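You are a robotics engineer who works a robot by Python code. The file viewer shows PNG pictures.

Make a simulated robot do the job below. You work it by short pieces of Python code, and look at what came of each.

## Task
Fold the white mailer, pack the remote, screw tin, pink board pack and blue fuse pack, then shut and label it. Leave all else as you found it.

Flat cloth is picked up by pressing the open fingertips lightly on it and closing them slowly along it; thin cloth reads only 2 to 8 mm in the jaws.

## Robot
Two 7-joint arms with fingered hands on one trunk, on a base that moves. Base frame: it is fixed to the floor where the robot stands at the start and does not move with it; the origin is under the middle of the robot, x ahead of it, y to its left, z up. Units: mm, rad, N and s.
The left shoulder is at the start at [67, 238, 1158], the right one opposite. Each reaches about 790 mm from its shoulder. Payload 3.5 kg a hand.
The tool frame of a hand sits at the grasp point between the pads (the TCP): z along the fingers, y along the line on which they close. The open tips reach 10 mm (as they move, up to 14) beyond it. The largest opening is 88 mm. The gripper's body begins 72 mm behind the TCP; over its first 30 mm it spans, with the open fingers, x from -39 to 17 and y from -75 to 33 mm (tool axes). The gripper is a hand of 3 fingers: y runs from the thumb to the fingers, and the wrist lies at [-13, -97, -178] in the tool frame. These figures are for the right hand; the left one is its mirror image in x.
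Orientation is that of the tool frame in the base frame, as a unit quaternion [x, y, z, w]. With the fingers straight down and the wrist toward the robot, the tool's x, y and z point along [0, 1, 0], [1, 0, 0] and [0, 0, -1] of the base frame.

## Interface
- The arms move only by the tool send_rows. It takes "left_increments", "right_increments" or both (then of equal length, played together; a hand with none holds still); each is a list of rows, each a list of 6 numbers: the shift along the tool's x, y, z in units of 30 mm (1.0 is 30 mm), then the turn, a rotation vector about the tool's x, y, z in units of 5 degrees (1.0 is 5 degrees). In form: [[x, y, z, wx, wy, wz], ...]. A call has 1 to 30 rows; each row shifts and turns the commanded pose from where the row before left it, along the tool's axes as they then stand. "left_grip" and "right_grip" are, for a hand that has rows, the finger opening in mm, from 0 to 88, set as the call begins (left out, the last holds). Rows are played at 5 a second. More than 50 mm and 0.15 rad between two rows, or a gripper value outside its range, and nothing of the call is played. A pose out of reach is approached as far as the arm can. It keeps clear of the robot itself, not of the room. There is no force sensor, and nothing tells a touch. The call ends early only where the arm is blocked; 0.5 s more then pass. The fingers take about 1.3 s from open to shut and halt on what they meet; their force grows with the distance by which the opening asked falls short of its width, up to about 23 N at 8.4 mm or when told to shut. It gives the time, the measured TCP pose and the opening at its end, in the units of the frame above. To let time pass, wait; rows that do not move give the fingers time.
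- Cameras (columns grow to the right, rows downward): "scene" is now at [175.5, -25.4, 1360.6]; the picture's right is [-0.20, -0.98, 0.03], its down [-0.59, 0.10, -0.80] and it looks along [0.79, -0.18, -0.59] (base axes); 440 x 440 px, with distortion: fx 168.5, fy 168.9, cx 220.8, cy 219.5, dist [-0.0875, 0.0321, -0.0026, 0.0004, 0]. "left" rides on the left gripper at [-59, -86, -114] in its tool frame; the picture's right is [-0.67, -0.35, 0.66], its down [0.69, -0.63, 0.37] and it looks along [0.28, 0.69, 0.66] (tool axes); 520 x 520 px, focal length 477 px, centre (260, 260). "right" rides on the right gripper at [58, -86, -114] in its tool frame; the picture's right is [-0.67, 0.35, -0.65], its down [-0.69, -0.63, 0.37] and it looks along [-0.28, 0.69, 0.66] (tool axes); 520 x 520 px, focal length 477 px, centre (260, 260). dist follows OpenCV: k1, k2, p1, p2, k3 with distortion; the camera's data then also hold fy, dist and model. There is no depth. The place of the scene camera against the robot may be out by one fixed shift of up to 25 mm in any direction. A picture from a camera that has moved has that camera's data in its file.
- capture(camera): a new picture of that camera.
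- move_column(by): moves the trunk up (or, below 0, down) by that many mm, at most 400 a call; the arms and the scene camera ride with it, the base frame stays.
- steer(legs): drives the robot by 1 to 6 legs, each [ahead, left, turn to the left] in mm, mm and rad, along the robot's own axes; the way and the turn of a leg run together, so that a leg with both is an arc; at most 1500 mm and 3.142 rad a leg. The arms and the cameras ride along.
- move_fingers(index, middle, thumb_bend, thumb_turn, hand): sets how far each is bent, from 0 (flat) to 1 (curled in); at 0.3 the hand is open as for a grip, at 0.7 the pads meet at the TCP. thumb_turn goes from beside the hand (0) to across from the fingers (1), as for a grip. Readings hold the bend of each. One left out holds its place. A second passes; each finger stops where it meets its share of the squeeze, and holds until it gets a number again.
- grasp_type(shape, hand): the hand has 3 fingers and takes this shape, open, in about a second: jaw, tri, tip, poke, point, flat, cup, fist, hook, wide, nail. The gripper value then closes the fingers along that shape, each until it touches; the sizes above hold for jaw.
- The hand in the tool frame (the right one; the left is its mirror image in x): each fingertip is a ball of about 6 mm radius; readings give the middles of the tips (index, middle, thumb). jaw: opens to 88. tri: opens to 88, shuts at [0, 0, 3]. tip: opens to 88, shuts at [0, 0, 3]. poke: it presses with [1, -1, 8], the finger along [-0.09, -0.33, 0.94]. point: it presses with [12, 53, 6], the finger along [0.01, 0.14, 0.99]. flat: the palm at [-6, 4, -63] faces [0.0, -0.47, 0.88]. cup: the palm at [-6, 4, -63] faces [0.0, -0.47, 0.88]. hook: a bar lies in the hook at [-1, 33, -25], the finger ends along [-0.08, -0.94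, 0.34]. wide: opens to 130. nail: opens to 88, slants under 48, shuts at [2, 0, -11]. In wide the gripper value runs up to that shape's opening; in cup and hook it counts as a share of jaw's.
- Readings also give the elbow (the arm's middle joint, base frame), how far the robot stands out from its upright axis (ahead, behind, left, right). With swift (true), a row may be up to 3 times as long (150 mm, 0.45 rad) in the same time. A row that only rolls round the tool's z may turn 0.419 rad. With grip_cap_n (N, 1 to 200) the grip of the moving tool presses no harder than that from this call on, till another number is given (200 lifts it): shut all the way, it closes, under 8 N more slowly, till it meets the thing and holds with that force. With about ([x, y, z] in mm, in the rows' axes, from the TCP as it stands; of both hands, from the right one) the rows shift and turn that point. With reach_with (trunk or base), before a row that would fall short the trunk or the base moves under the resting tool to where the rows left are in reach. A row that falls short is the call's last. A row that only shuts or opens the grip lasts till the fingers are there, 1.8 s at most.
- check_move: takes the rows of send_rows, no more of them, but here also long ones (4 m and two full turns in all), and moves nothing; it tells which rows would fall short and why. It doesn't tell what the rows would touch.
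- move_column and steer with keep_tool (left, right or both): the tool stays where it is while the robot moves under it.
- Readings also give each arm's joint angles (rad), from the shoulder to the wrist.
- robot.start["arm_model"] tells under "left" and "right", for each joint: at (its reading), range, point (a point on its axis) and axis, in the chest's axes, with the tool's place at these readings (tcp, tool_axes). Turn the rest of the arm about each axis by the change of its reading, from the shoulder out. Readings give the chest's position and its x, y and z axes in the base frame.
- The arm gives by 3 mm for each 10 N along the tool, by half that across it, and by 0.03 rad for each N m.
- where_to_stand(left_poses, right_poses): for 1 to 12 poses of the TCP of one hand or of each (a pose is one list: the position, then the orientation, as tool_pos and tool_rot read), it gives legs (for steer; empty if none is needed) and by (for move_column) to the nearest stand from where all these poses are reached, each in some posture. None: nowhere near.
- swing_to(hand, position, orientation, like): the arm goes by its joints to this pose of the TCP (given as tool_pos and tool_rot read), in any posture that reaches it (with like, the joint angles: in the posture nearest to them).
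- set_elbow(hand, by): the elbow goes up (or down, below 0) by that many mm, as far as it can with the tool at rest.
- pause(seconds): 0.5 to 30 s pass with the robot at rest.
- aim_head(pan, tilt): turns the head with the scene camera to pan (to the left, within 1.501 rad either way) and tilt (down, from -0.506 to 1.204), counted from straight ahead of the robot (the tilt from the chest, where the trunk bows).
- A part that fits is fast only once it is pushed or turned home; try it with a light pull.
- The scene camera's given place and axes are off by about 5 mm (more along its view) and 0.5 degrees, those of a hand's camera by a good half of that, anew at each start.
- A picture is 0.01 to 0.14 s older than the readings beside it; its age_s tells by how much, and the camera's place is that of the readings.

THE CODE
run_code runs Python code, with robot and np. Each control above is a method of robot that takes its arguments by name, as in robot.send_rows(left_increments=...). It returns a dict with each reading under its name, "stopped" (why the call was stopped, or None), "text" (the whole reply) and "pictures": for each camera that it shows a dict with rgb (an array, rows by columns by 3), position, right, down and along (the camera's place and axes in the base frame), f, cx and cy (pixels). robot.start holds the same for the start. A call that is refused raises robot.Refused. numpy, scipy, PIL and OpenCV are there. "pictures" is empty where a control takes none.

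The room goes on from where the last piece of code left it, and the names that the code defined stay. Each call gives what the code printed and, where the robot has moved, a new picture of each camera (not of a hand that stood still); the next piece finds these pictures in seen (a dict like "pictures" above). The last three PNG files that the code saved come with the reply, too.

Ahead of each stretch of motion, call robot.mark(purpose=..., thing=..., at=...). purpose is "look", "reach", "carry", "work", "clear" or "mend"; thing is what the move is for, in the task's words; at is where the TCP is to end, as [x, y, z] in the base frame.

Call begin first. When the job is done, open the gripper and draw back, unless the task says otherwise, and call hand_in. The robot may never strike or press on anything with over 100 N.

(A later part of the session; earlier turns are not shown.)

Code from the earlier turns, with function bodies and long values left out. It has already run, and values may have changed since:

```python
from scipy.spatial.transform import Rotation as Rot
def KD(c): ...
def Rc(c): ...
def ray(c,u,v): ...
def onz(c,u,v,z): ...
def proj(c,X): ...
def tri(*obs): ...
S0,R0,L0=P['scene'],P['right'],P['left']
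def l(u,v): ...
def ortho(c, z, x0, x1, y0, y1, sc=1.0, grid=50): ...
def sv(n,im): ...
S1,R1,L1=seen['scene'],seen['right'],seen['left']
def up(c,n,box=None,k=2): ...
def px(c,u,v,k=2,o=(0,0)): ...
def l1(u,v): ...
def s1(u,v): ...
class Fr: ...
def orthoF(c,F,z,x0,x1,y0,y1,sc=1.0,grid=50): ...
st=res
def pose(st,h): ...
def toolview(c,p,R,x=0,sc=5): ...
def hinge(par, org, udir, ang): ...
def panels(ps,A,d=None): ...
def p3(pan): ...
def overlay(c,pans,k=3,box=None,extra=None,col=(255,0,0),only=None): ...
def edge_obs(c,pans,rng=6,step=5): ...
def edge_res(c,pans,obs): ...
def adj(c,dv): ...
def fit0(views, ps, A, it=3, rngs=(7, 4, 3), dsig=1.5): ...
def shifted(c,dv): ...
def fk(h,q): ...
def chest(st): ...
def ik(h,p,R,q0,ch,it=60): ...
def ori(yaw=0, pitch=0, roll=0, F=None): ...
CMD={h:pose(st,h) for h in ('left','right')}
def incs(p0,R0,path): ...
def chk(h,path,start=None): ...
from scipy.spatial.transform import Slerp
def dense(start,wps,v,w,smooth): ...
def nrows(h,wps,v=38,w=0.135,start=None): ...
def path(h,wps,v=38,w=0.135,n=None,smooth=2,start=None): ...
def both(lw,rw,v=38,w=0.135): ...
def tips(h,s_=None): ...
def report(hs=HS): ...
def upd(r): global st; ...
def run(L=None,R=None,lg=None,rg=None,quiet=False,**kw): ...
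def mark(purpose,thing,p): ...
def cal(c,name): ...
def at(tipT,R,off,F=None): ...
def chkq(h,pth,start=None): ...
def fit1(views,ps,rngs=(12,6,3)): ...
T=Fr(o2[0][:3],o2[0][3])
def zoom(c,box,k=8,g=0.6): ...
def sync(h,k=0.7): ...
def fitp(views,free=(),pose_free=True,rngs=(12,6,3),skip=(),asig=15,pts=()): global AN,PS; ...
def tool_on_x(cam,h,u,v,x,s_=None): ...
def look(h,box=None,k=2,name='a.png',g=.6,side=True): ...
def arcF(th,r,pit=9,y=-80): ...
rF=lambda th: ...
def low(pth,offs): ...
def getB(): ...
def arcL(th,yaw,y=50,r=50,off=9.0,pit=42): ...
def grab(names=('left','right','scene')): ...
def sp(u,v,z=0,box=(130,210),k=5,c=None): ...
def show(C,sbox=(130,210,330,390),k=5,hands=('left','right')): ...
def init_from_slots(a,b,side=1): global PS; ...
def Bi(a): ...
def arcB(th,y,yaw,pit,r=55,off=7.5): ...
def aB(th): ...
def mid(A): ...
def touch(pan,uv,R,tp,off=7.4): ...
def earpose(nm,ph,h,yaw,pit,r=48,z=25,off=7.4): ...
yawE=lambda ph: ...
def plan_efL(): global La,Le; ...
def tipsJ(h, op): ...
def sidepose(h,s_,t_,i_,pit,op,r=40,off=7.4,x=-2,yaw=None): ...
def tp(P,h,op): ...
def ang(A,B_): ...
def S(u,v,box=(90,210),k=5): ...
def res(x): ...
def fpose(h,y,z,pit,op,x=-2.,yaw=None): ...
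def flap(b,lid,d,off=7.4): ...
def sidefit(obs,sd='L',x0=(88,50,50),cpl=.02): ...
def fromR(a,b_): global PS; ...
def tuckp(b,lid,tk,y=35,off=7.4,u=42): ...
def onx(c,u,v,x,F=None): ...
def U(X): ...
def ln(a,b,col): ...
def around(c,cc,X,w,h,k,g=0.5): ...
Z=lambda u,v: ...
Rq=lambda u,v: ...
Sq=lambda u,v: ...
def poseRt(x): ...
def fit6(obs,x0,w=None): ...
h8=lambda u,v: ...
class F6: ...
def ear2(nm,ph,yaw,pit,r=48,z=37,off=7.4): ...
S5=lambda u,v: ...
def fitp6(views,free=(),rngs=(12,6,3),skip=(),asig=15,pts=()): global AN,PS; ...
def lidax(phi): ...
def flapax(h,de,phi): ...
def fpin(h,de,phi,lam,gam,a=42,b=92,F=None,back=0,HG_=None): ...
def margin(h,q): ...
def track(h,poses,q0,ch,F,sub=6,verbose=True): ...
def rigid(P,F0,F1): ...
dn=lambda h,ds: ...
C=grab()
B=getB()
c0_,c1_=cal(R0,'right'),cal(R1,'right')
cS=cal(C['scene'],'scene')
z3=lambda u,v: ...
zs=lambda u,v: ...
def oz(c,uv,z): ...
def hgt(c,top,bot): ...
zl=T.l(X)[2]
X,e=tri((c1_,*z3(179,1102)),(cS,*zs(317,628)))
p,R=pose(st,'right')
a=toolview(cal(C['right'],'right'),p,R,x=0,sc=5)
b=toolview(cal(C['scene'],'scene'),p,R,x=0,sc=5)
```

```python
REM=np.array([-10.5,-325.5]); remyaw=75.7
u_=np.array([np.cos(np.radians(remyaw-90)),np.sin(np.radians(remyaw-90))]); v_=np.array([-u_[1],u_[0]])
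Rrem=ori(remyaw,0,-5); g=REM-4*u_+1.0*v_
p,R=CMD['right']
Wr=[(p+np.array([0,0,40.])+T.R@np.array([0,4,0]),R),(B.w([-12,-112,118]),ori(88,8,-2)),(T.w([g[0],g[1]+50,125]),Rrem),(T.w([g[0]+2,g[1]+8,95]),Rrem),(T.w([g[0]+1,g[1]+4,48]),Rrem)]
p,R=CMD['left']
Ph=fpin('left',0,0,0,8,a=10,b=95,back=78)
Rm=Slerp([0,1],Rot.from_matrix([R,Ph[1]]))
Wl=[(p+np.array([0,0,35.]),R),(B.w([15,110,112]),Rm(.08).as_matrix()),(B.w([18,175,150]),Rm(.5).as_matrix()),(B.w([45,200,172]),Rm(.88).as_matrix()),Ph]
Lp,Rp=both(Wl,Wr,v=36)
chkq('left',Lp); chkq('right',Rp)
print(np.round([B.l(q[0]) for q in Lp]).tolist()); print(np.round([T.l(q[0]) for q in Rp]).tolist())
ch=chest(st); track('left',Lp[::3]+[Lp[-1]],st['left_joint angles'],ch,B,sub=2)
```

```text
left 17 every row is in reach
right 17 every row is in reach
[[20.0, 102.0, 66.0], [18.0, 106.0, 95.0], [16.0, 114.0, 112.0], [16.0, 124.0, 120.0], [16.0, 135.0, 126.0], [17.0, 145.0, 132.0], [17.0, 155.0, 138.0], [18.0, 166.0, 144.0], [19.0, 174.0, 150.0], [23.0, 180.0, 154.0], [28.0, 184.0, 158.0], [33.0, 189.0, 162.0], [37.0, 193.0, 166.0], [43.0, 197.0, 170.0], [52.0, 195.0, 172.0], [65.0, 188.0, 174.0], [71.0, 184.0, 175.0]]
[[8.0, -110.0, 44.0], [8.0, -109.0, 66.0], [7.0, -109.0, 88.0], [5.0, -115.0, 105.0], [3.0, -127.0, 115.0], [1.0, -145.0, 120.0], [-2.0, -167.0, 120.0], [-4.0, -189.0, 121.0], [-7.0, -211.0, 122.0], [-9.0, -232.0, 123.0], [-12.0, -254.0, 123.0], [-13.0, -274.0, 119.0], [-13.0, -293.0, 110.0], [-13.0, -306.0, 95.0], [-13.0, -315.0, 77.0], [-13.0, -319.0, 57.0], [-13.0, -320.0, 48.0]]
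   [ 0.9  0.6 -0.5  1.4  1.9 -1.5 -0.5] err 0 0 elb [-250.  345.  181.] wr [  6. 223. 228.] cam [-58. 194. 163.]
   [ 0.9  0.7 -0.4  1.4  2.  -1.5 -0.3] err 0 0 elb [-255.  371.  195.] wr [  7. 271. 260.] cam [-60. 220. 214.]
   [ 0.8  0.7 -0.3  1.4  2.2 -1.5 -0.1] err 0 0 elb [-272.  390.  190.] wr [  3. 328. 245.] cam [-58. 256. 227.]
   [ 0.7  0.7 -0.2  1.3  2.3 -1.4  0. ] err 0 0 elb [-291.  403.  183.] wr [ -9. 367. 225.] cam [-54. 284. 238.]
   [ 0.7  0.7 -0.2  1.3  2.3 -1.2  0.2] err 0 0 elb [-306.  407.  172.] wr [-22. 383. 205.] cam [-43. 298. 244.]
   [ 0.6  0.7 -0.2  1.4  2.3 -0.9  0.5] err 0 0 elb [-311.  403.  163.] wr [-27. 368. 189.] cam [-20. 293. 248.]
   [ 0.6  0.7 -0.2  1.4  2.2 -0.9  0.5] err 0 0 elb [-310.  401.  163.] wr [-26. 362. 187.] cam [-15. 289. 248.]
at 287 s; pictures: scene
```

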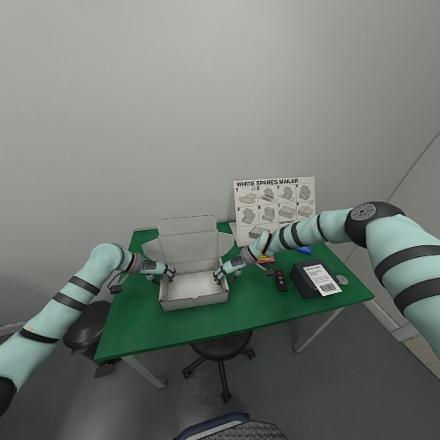

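```python
mark('reach','remote',T.w([g[0],g[1],8]))
run(Lp,Rp,rg=42)
C=grab(); cR=cal(C['right'],'right')
sv('a.png',np.hstack([orthoF(cR,T,8,-90,70,-400,-250,sc=5,grid=20),orthoF(cal(C['scene'],'scene'),T,8,-90,70,-400,-250,sc=5,grid=20)]))
show(C,sbox=(110,190,360,330),k=5)
```

```text
t 291.2
left T [ 91.  184.5 175.3] err [ 0.3 -1.   0.4] [ 0.1 -0.  -0.6] open 32.0 wide [0.56, 0.55, 0.55, 1.0] 
   tips [[-5.9, 21.5, 3.1], [10.6, 21.5, 2.8], [-0.3, -22.6, 2.7]] -> [[112.5, 180.1, 180.7], [112.5, 182.7, 164.4], [68.4, 182.2, 175.2]] 
   q [0.63, 0.72, -0.24, 1.37, 2.26, -0.88, 0.5] elbow [-289.2  410.8  164.5]
right T [ -11.6 -318.    48. ] err [1.5 1.6 0. ] [ 0.1 -0.5  0.4] open 41.0 wide [0.51, 0.51, 0.52, 1.0] 
   tips [[5.6, 26.0, 2.7], [-9.7, 27.2, 3.4], [0.4, -27.4, 1.2]] -> [[-10.5, -291.4, 44.9], [4.6, -293.9, 45.6], [-18.4, -344.5, 46.7]] 
   q [1.69, 1.31, -2.18, 1.56, -0.4, 0.65, 1.19] elbow [-251.8 -467.1  418.6]
at 291 s; pictures: scene, right, left, a.png, s.png, h.png
```

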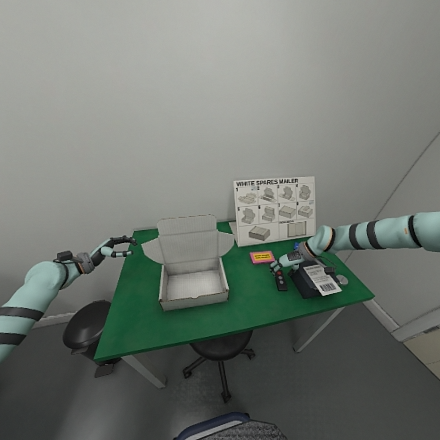

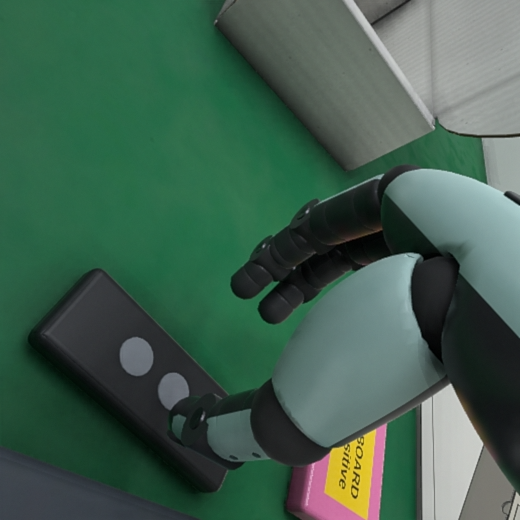

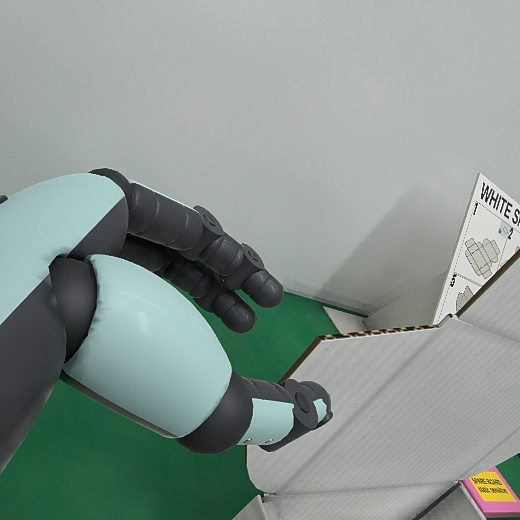

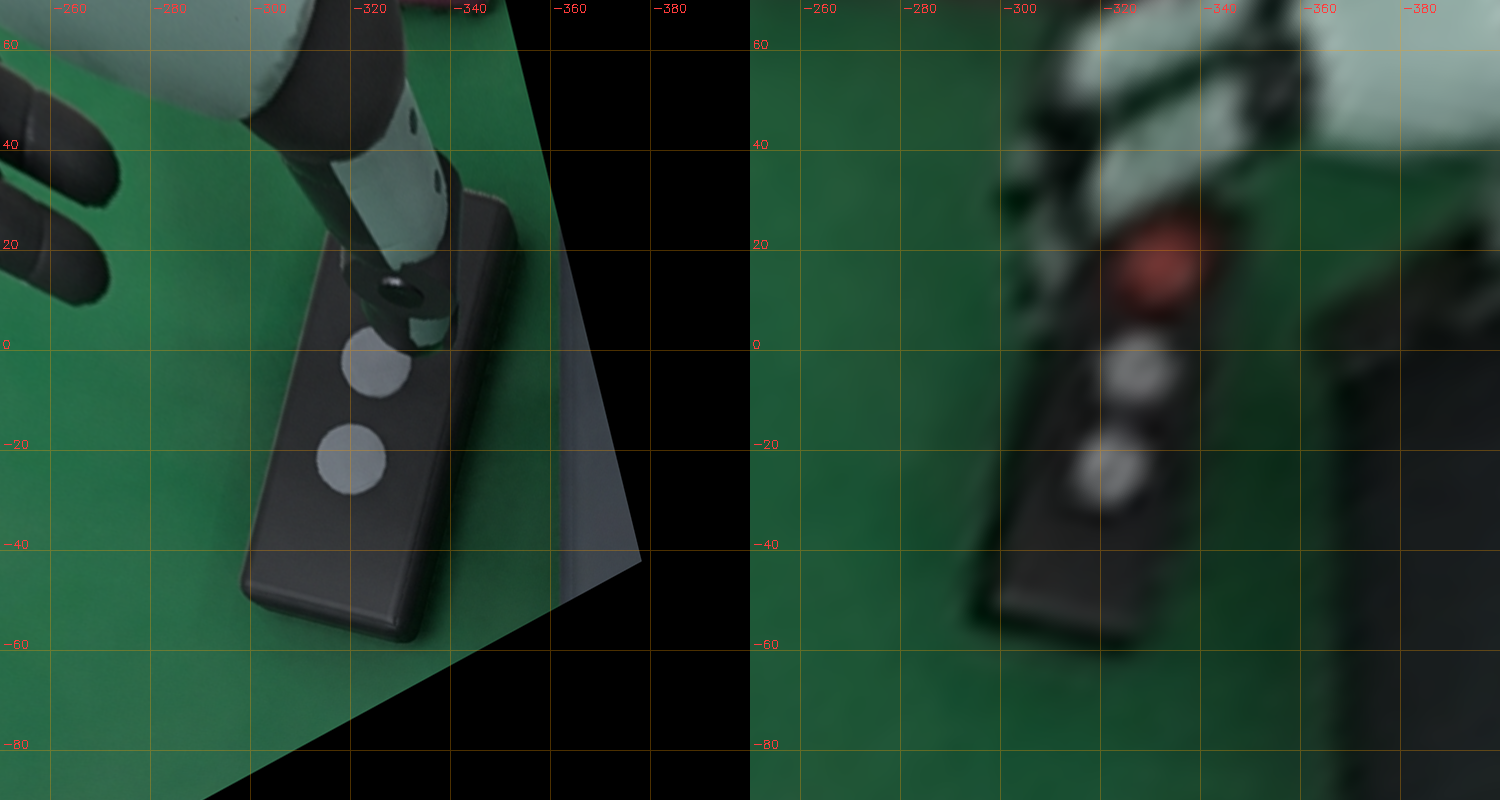

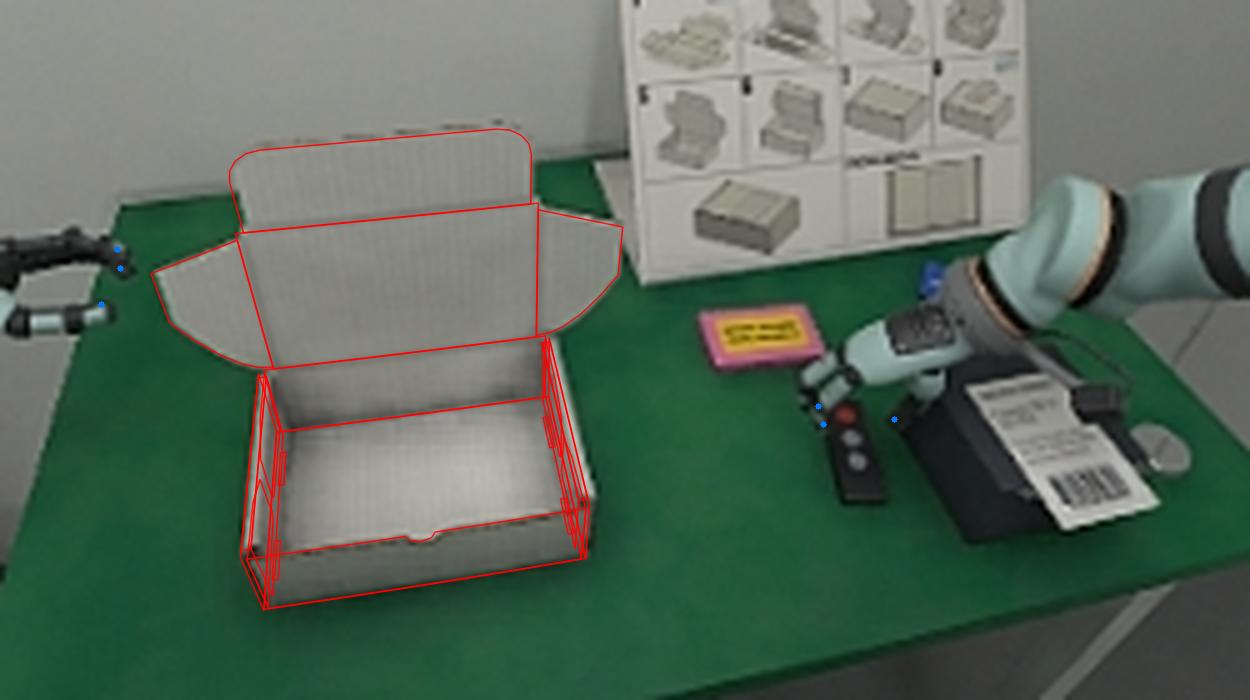

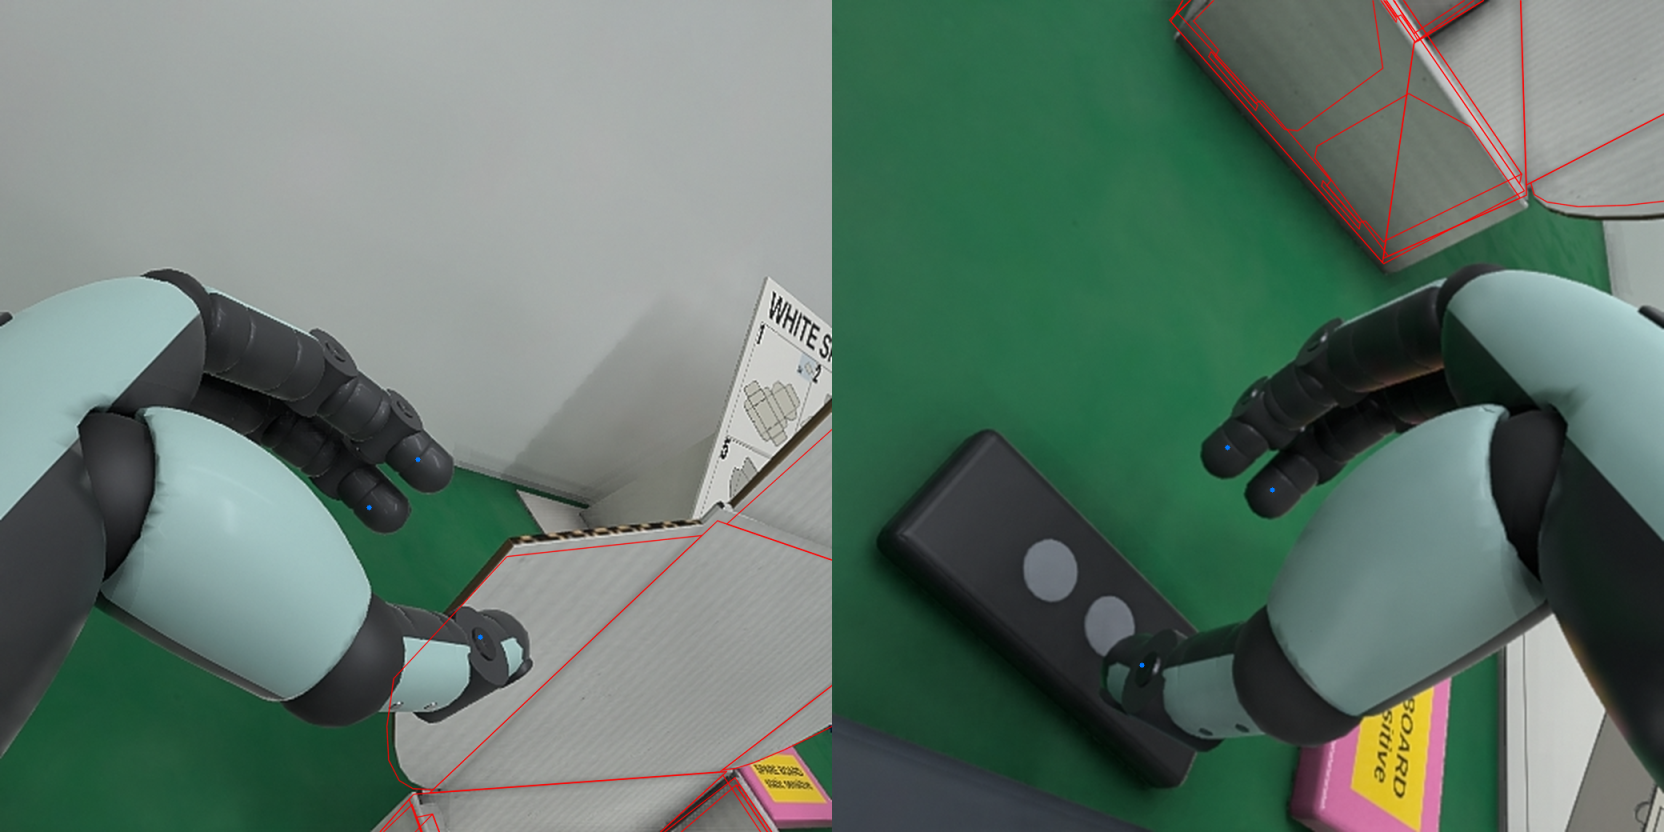

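```python
X,e=tri((c1_,*z3(179,1102)),(cR,136.5,356.5)); print(T.l(X),e)
sync('right',1.0)
gt=np.array([-13.0,-322.8])
Rp=[(T.w([*(gt+np.array([.6,2.0])*k),z]),Rrem) for k,z in ((1,32),(.3,18),(0,10.5),(0,8.6))]
run(None,Rp)
print(T.l(tips('right')).round(1))
```

```text
[ -24.3 -322.1   11.6] [0.6, 0.6]
t 292.2
right T [ -12.2 -325.     8.7] err [ 0.8 -2.2  0.1] [-0.  -0.2 -0.1] open 41.0 wide [0.51, 0.51, 0.52, 1.0] 
   tips [[5.6, 26.0, 2.7], [-9.7, 27.2, 3.4], [0.4, -27.4, 1.2]] -> [[-10.9, -298.5, 5.5], [4.2, -301.1, 6.2], [-19.2, -351.5, 7.5]] 
   q [1.56, 1.26, -2.12, 1.49, -0.36, 0.63, 1.12] elbow [-242.  -465.6  392.6]
[[ -10.9 -298.5    5.5]
 [   4.2 -301.1    6.2]
 [ -19.2 -351.5    7.5]]
at 292 s; pictures: scene, right
```

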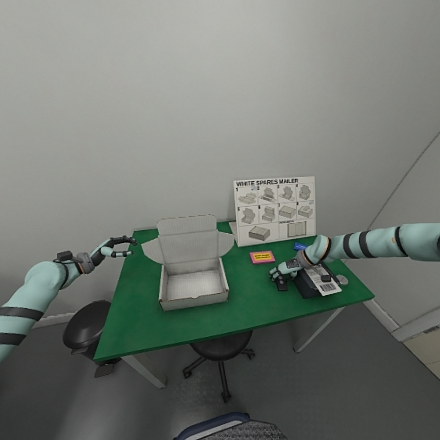

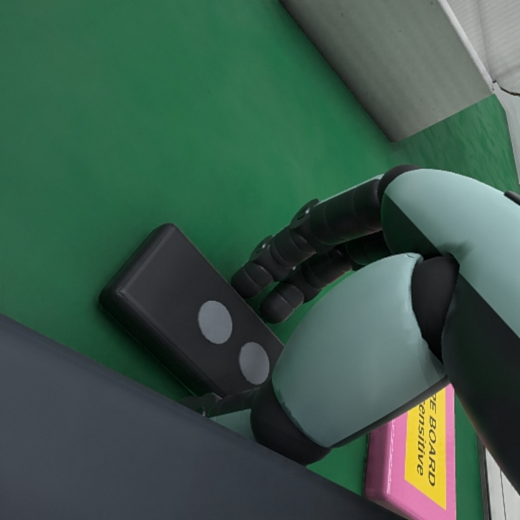

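```python
run(None,[CMD['right']],rg=0,grip_cap_n=12)
Rbx=ori(90,0,-5,B)
p,R=CMD['right']
W=[(p+T.R@np.array([0,3,45.]),R),(T.w([-8,-290,112]),R),(B.w([-2,-120,118]),ori(87,0,-5,B)),(B.w([1,-25,112]),Rbx),(B.w([1,-25,70]),Rbx),(B.w([1,-25,22]),Rbx)]
Rp=path('right',W,v=38); chkq('right',Rp); print(np.round([B.l(q[0]) for q in Rp]).tolist())
```

```text
t 293.3
right T [ -12.8 -324.9    9.5] err [ 0.2 -2.1  0.9] [-0.  -0.2 -0.1] open 31.0 wide [0.56, 0.56, 0.56, 1.0] 
   tips [[5.0, 20.6, 4.0], [-8.3, 21.7, 3.2], [0.2, -22.0, 3.0]] -> [[-12.2, -303.8, 5.1], [0.8, -306.0, 7.1], [-18.2, -346.2, 6.5]] 
   q [1.55, 1.26, -2.12, 1.49, -0.36, 0.63, 1.12] elbow [-243.5 -466.   389.1]
right 14 every row is in reach
[[-27.0, -323.0, 30.0], [-26.0, -315.0, 64.0], [-24.0, -298.0, 94.0], [-20.0, -272.0, 111.0], [-16.0, -237.0, 114.0], [-12.0, -201.0, 115.0], [-7.0, -166.0, 116.0], [-4.0, -130.0, 117.0], [-1.0, -94.0, 116.0], [-0.0, -58.0, 114.0], [1.0, -33.0, 101.0], [1.0, -25.0, 73.0], [1.0, -25.0, 36.0], [1.0, -25.0, 22.0]]
at 293 s; pictures: scene, right
```

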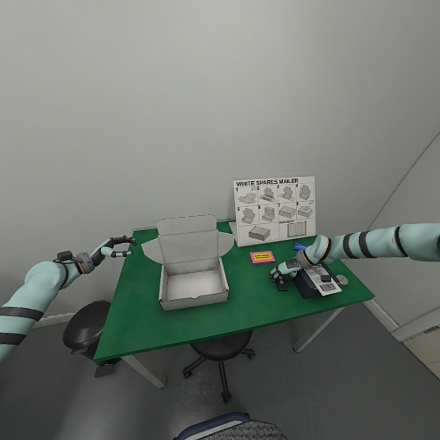

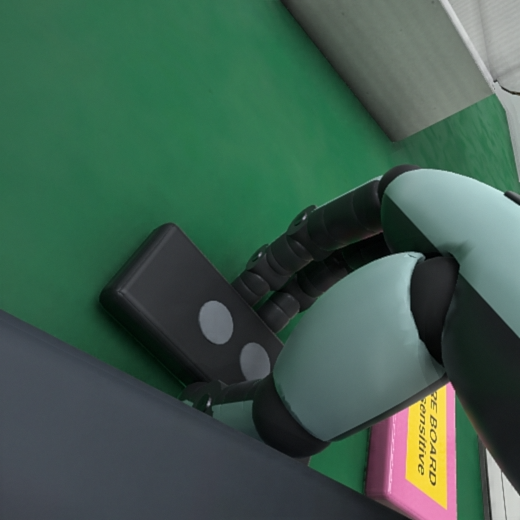

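```python
mark('carry','remote',B.w([1,-25,12]))
run(None,Rp)
C=grab(); cR=cal(C['right'],'right')
p,R=pose(st,'right'); print(B.l(p))
sv('a.png',orthoF(cR,B,B.l(p)[2]+2,-80,80,-110,60,sc=5,grid=20))
show(C,sbox=(130,190,290,330),k=6,hands=('right',))
```

```text
t 297.3
right T [ 18.2 -25.5  21.6] err [-0.5 -2.3 -0.4] [-0.   0.  -0.3] open 29.7 wide [0.57, 0.56, 0.56, 1.0] 
   tips [[5.0, 20.6, 4.0], [-9.3, 21.0, 2.7], [0.2, -22.0, 3.0]] -> [[13.9, -4.8, 17.2], [28.1, -4.6, 19.7], [17.9, -47.5, 18.6]] 
   q [1.75, 0.58, -2.1, 1.34, -0.4, 0.45, 1.59] elbow [-144.1 -282.3  386.7]
[  0.5 -27.3  21.6]
at 297 s; pictures: scene, right, a.png, s.png, h.png
```

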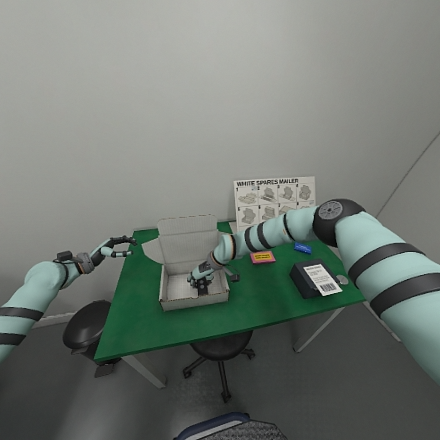

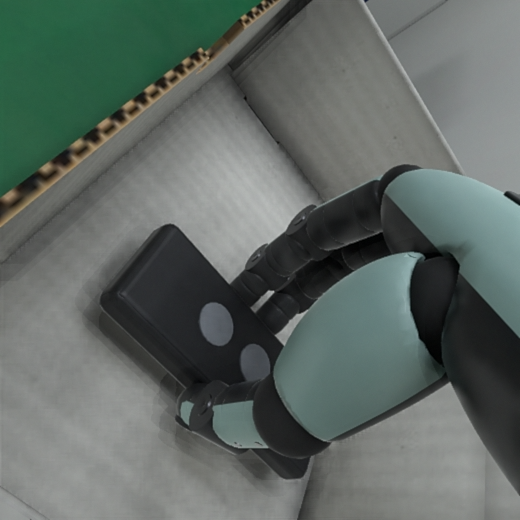

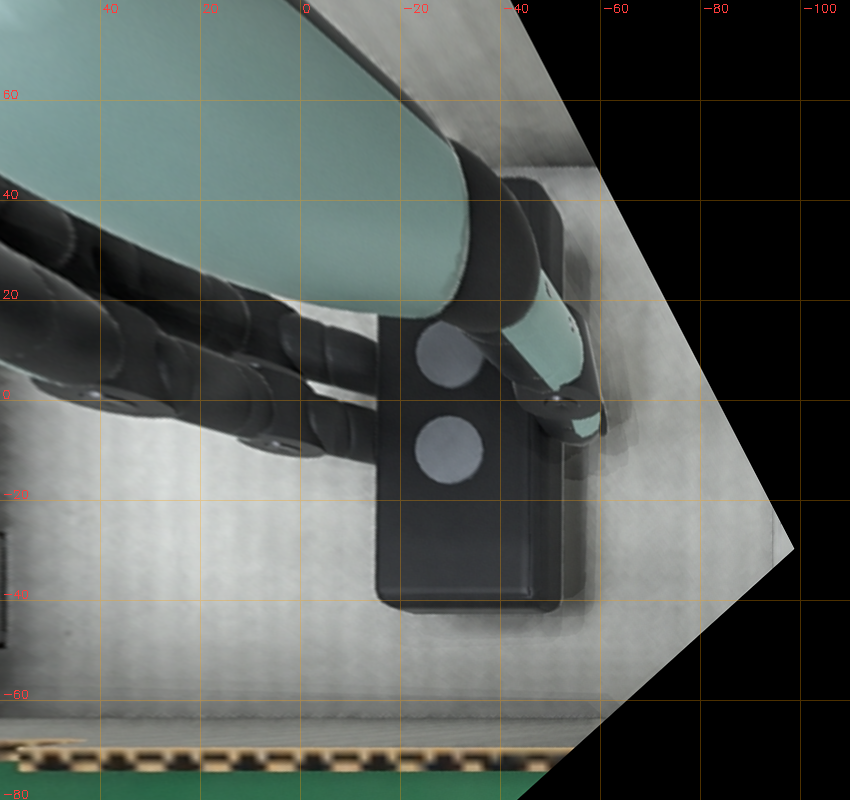

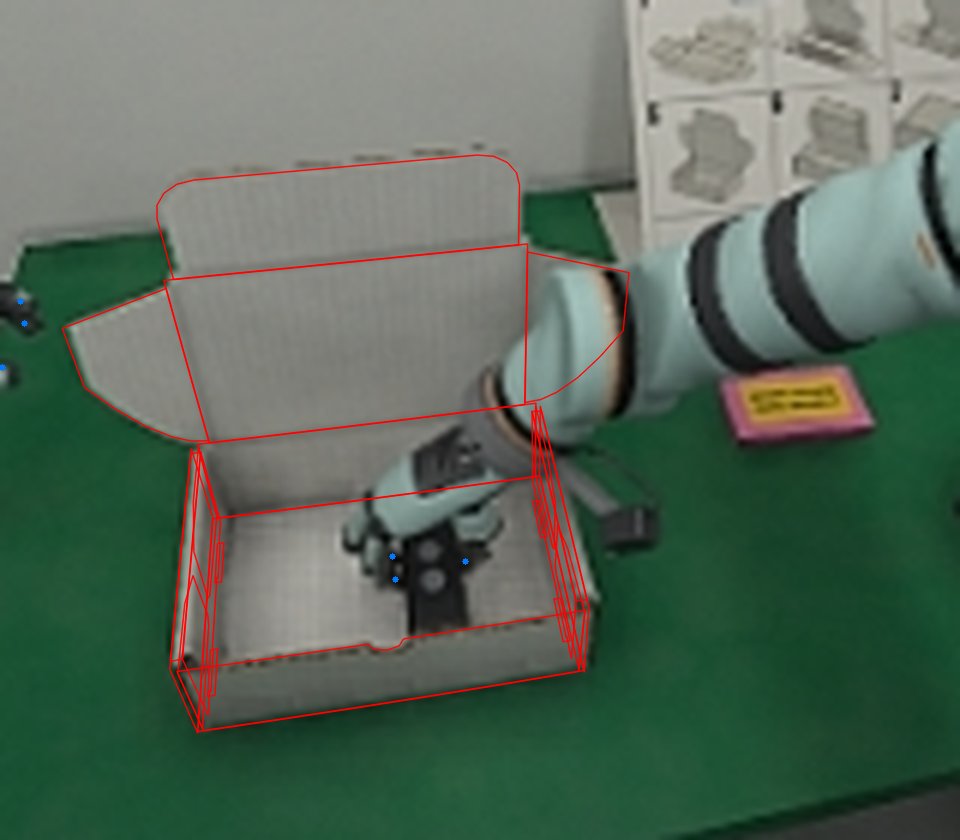

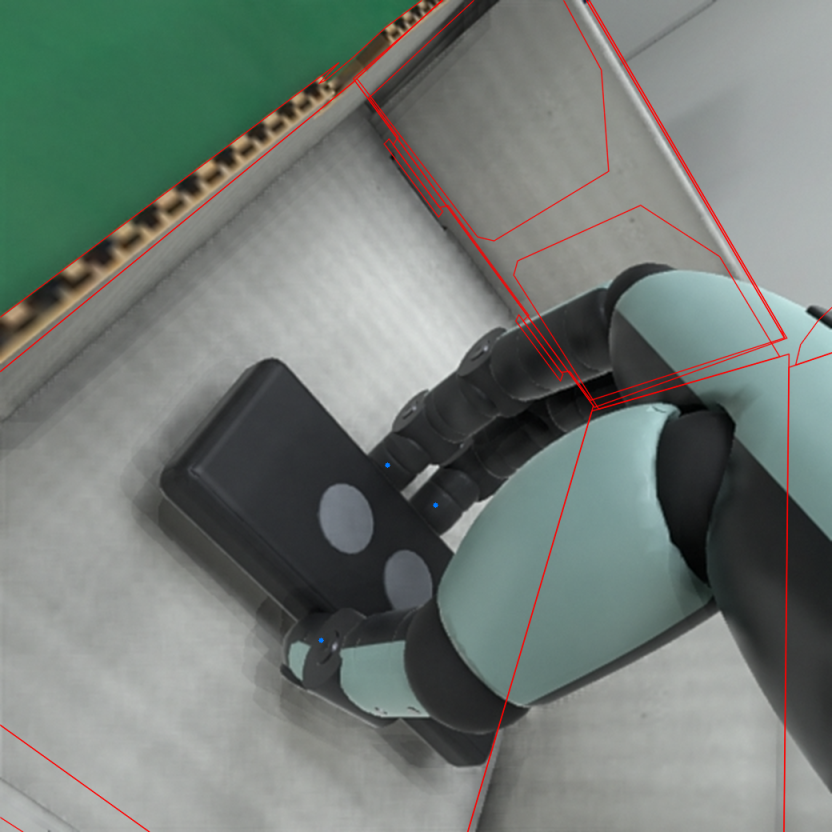

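```python
sv('a.png',orthoF(cR,B,0,-90,90,-120,130,sc=5,grid=20))
```

```text
at 297 s; pictures: a.png
```

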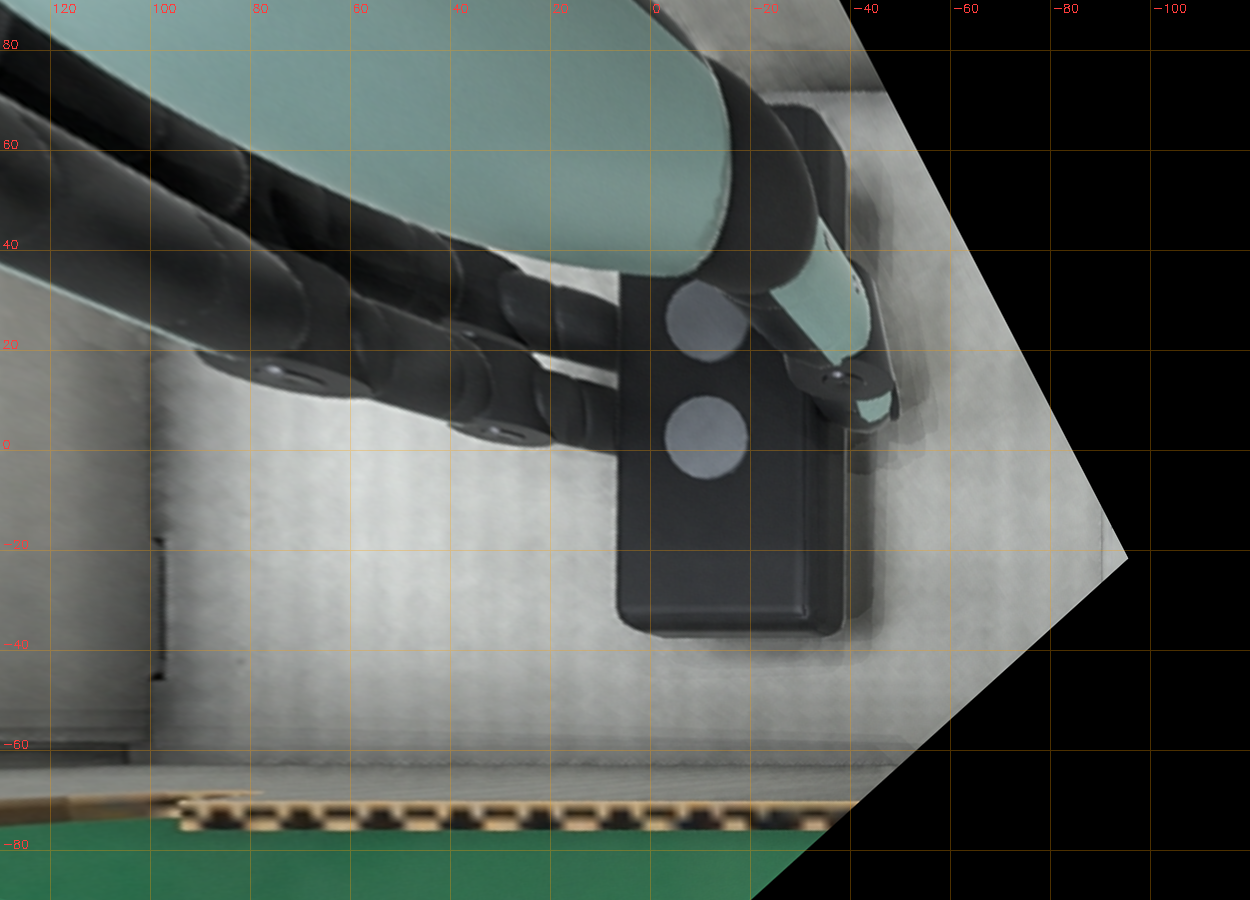

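```python
PS=np.r_[B.w([3.5,-2,0]),B.th]; B=getB()
p,R=CMD['right']; d=B.R@np.array([4,1.5,0])
run(None,[(p+d*.7+[0,0,-6],R),(p+d+[0,0,-9.7],R)],quiet=True)
mark('clear','remote',CMD['right'][0])
run(None,[CMD['right']],rg=46)
TIN=np.array([-65.5,-567.5]); Rt=ori(10,0,0)
p,R=CMD['right']
W=[(p+[0,0,60.],R),(B.w([-8,-45,125]),ori(82,0,-4,B)),(T.w([-45,-330,150]),ori(45,0,-2)),(T.w([TIN[0],TIN[1]+25,135]),Rt),(T.w([*TIN,100]),Rt),(T.w([*TIN,50]),Rt)]
Rp=path('right',W,v=44); chkq('right',Rp); print(np.round([T.l(q[0]) for q in Rp]).tolist())
track('right',Rp[::3]+[Rp[-1]],st['right_joint angles'],chest(st),T,sub=2)
```

```text
t 299.3
right T [ 23.8 -24.2  12.2] err [ 1.  -2.5 -0.1] [-0.   0.  -0.3] open 45.3 wide [0.49, 0.49, 0.49, 1.0] 
   tips [[4.3, 29.4, 2.9], [-10.5, 29.6, 2.8], [0.0, -30.3, 3.5]] -> [[20.2, 5.3, 8.9], [35.0, 5.2, 10.3], [23.6, -54.5, 8.7]] 
   q [1.73, 0.56, -2.09, 1.3, -0.4, 0.47, 1.58] elbow [-138.7 -279.3  375.4]
right 18 every row is in reach
[[23.0, -22.0, 38.0], [20.0, -28.0, 78.0], [14.0, -46.0, 111.0], [6.0, -78.0, 127.0], [-2.0, -119.0, 131.0], [-10.0, -160.0, 135.0], [-19.0, -201.0, 139.0], [-27.0, -243.0, 142.0], [-36.0, -284.0, 146.0], [-43.0, -325.0, 148.0], [-49.0, -367.0, 147.0], [-53.0, -409.0, 144.0], [-57.0, -451.0, 141.0], [-61.0, -492.0, 139.0], [-64.0, -531.0, 130.0], [-65.0, -558.0, 106.0], [-66.0, -567.0, 67.0], [-66.0, -568.0, 50.0]]
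   [ 1.8  0.6 -2.1  1.3 -0.4  0.5  1.6] err 0 0 elb [-142. -277.  394.] wr [  19. -119.  216.] cam [ -46. -107.  146.]
   [ 2.1  0.8 -2.2  1.7 -0.3  0.4  1.8] err 0 0 elb [-176. -326.  487.] wr [ -14. -173.  306.] cam [ -77. -148.  237.]
   [ 2.2  1.1 -2.5  1.9 -0.4  0.2  1.9] err 0 0 elb [-236. -408.  512.] wr [ -62. -289.  317.] cam [-116. -247.  249.]
   [ 2.2  1.6 -2.5  1.9 -0.9  0.4  2.3] err 0 0 elb [-324. -486.  493.] wr [-107. -399.  326.] cam [-148. -343.  260.]
   [ 2.2  1.8 -2.5  1.8 -1.1  0.5  2.5] err 0 0 elb [-389. -518.  462.] wr [-141. -501.  319.] cam [-160. -433.  254.]
   [ 2.   1.8 -2.5  1.5 -0.6  0.4  2.1] err 0 0 elb [-382. -520.  451.] wr [-159. -587.  283.] cam [-160. -516.  220.]
   [ 1.7  1.6 -2.5  1.4  0.1  0.4  1.5] err 0 0 elb [-342. -514.  433.] wr [-159. -597.  228.] cam [-160. -525.  164.]
at 299 s; pictures: scene, right
```

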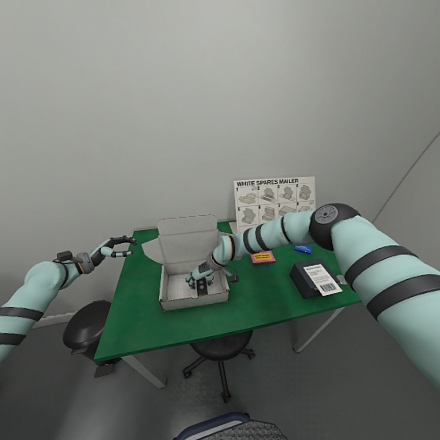

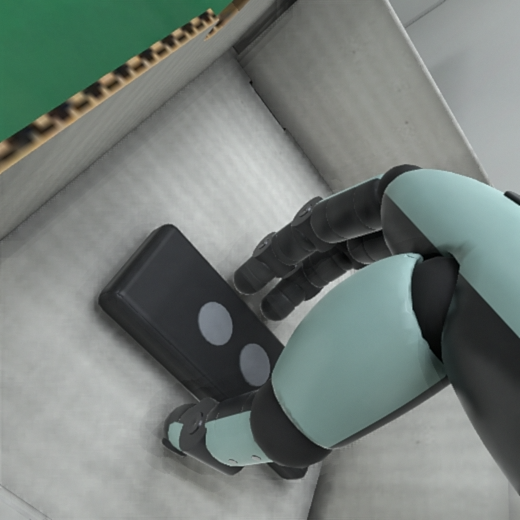

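```python
mark('reach','screw tin',T.w([*TIN,9]))
run(None,Rp,rg=54)
C=grab(); cR=cal(C['right'],'right')
X,e=tri((c0_,*z3(164,715)),(cal(C['scene'],'scene'),*zs(1045,597))); print(T.l(X),e)
sv('a.png',np.hstack([orthoF(cR,T,9,-120,-10,-620,-490,sc=5,grid=10),orthoF(c0_,T,9,-120,-10,-620,-490,sc=5,grid=10)]))
sv('b.png',zoom(C['scene'],(140,200,370,330),6,.7))
```

```text
t 304.0
right T [ -65.6 -568.2   49.2] err [-0.1 -0.7 -0.8] [-0.2 -0.   0.2] open 54.2 wide [0.46, 0.46, 0.45, 1.0] 
   tips [[4.8, 33.4, 3.3], [-10.9, 33.2, 2.9], [0.0, -33.8, 2.6]] -> [[-33.6, -557.5, 45.9], [-31.0, -573.0, 46.3], [-98.9, -574.1, 46.6]] 
   q [1.36, 1.73, -2.0, 1.47, -0.4, 0.36, 1.94] elbow [-371.9 -528.2  413.5]
[ -65.1 -567.3    6.9] [0.4, 0.4]
at 304 s; pictures: scene, right, a.png, b.png
```

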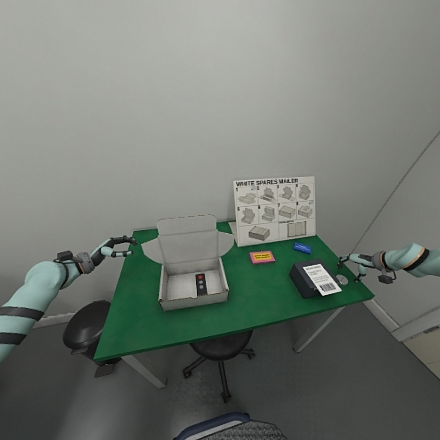

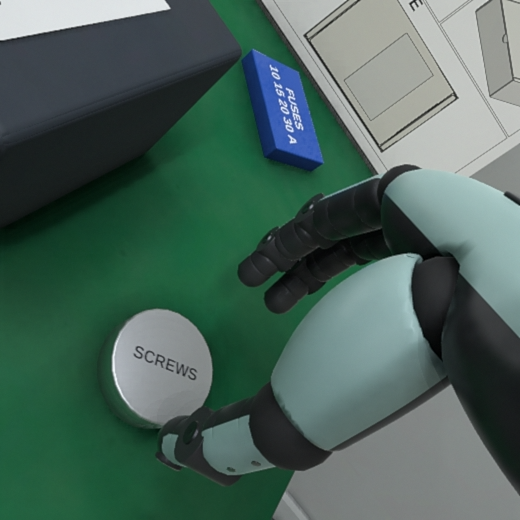

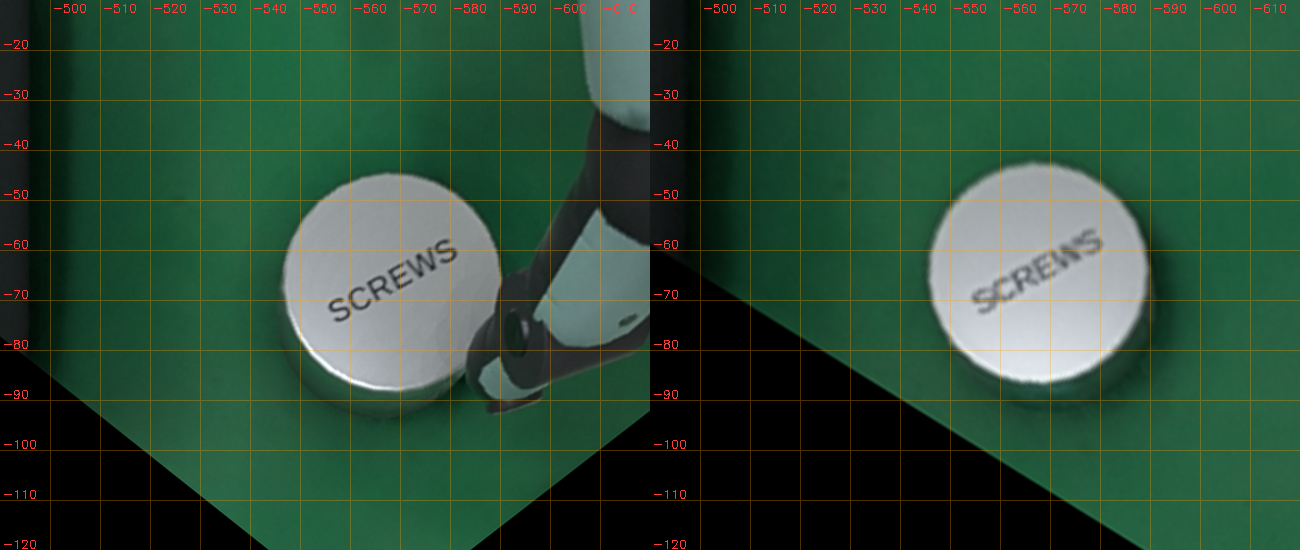

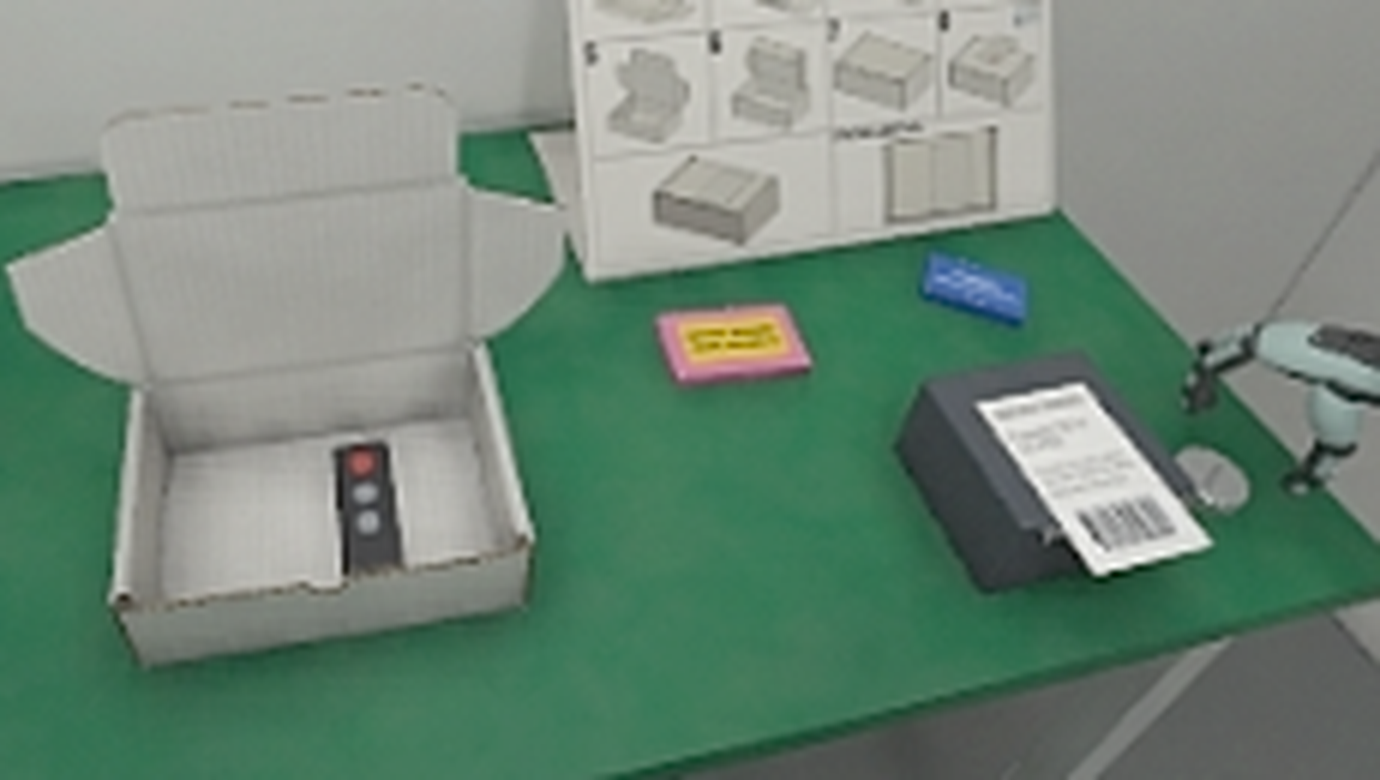

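```python
sync('right',.6)
gt=np.array([-66.3,-567.3])
run(None,[(T.w([*gt,z]),Rt) for z in (32,18,10.5,8.3)],quiet=True)
run(None,[CMD['right']],rg=0,grip_cap_n=12)
Rtb=ori(6,0,0,B)
p,R=CMD['right']
W=[(p+[0,0,75.],R),(T.w([-55,-535,128]),R),(B.w([-15,-130,125]),Rtb),(B.w([-2,-66,112]),Rtb),(B.w([-2,-66,70]),Rtb),(B.w([-2,-66,22]),Rtb)]
Rp=path('right',W,v=42); chkq('right',Rp); print(np.round([B.l(q[0]) for q in Rp]).tolist())
```

```text
t 306.6
right T [ -66.2 -568.9    9.5] err [ 0.1 -1.6  1.2] [-0.2 -0.  -0.3] open 36.4 wide [0.53, 0.54, 0.52, 1.0] 
   tips [[5.2, 24.1, 3.2], [-10.1, 22.9, 3.3], [-0.5, -26.5, 2.8]] -> [[-43.4, -559.7, 6.3], [-42.0, -575.0, 6.2], [-92.3, -573.8, 6.7]] 
   q [1.15, 1.65, -1.85, 1.41, -0.21, 0.3, 1.78] elbow [-357.8 -528.1  388.5]
right 18 right hand would fall short: row 10, 11, 12, 13, 14, 15, 16, 18 (row 10: joint 5, 7 at its end (1 is at the shoulder); short by 43.0 mm and 0.017 rad; another posture of the arm reaches the last pose; with reach_with the robot looks for a place from which the rows are in reach)
[[-81.0, -568.0, 33.0], [-80.0, -564.0, 73.0], [-75.0, -549.0, 107.0], [-68.0, -518.0, 125.0], [-62.0, -479.0, 128.0], [-57.0, -438.0, 127.0], [-51.0, -398.0, 127.0], [-46.0, -357.0, 127.0], [-40.0, -316.0, 126.0], [-35.0, -276.0, 126.0], [-29.0, -235.0, 126.0], [-24.0, -194.0, 125.0], [-18.0, -154.0, 125.0], [-11.0, -114.0, 121.0], [-5.0, -81.0, 108.0], [-2.0, -67.0, 79.0], [-2.0, -66.0, 38.0], [-2.0, -66.0, 22.0]]
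at 307 s; pictures: scene, right
```

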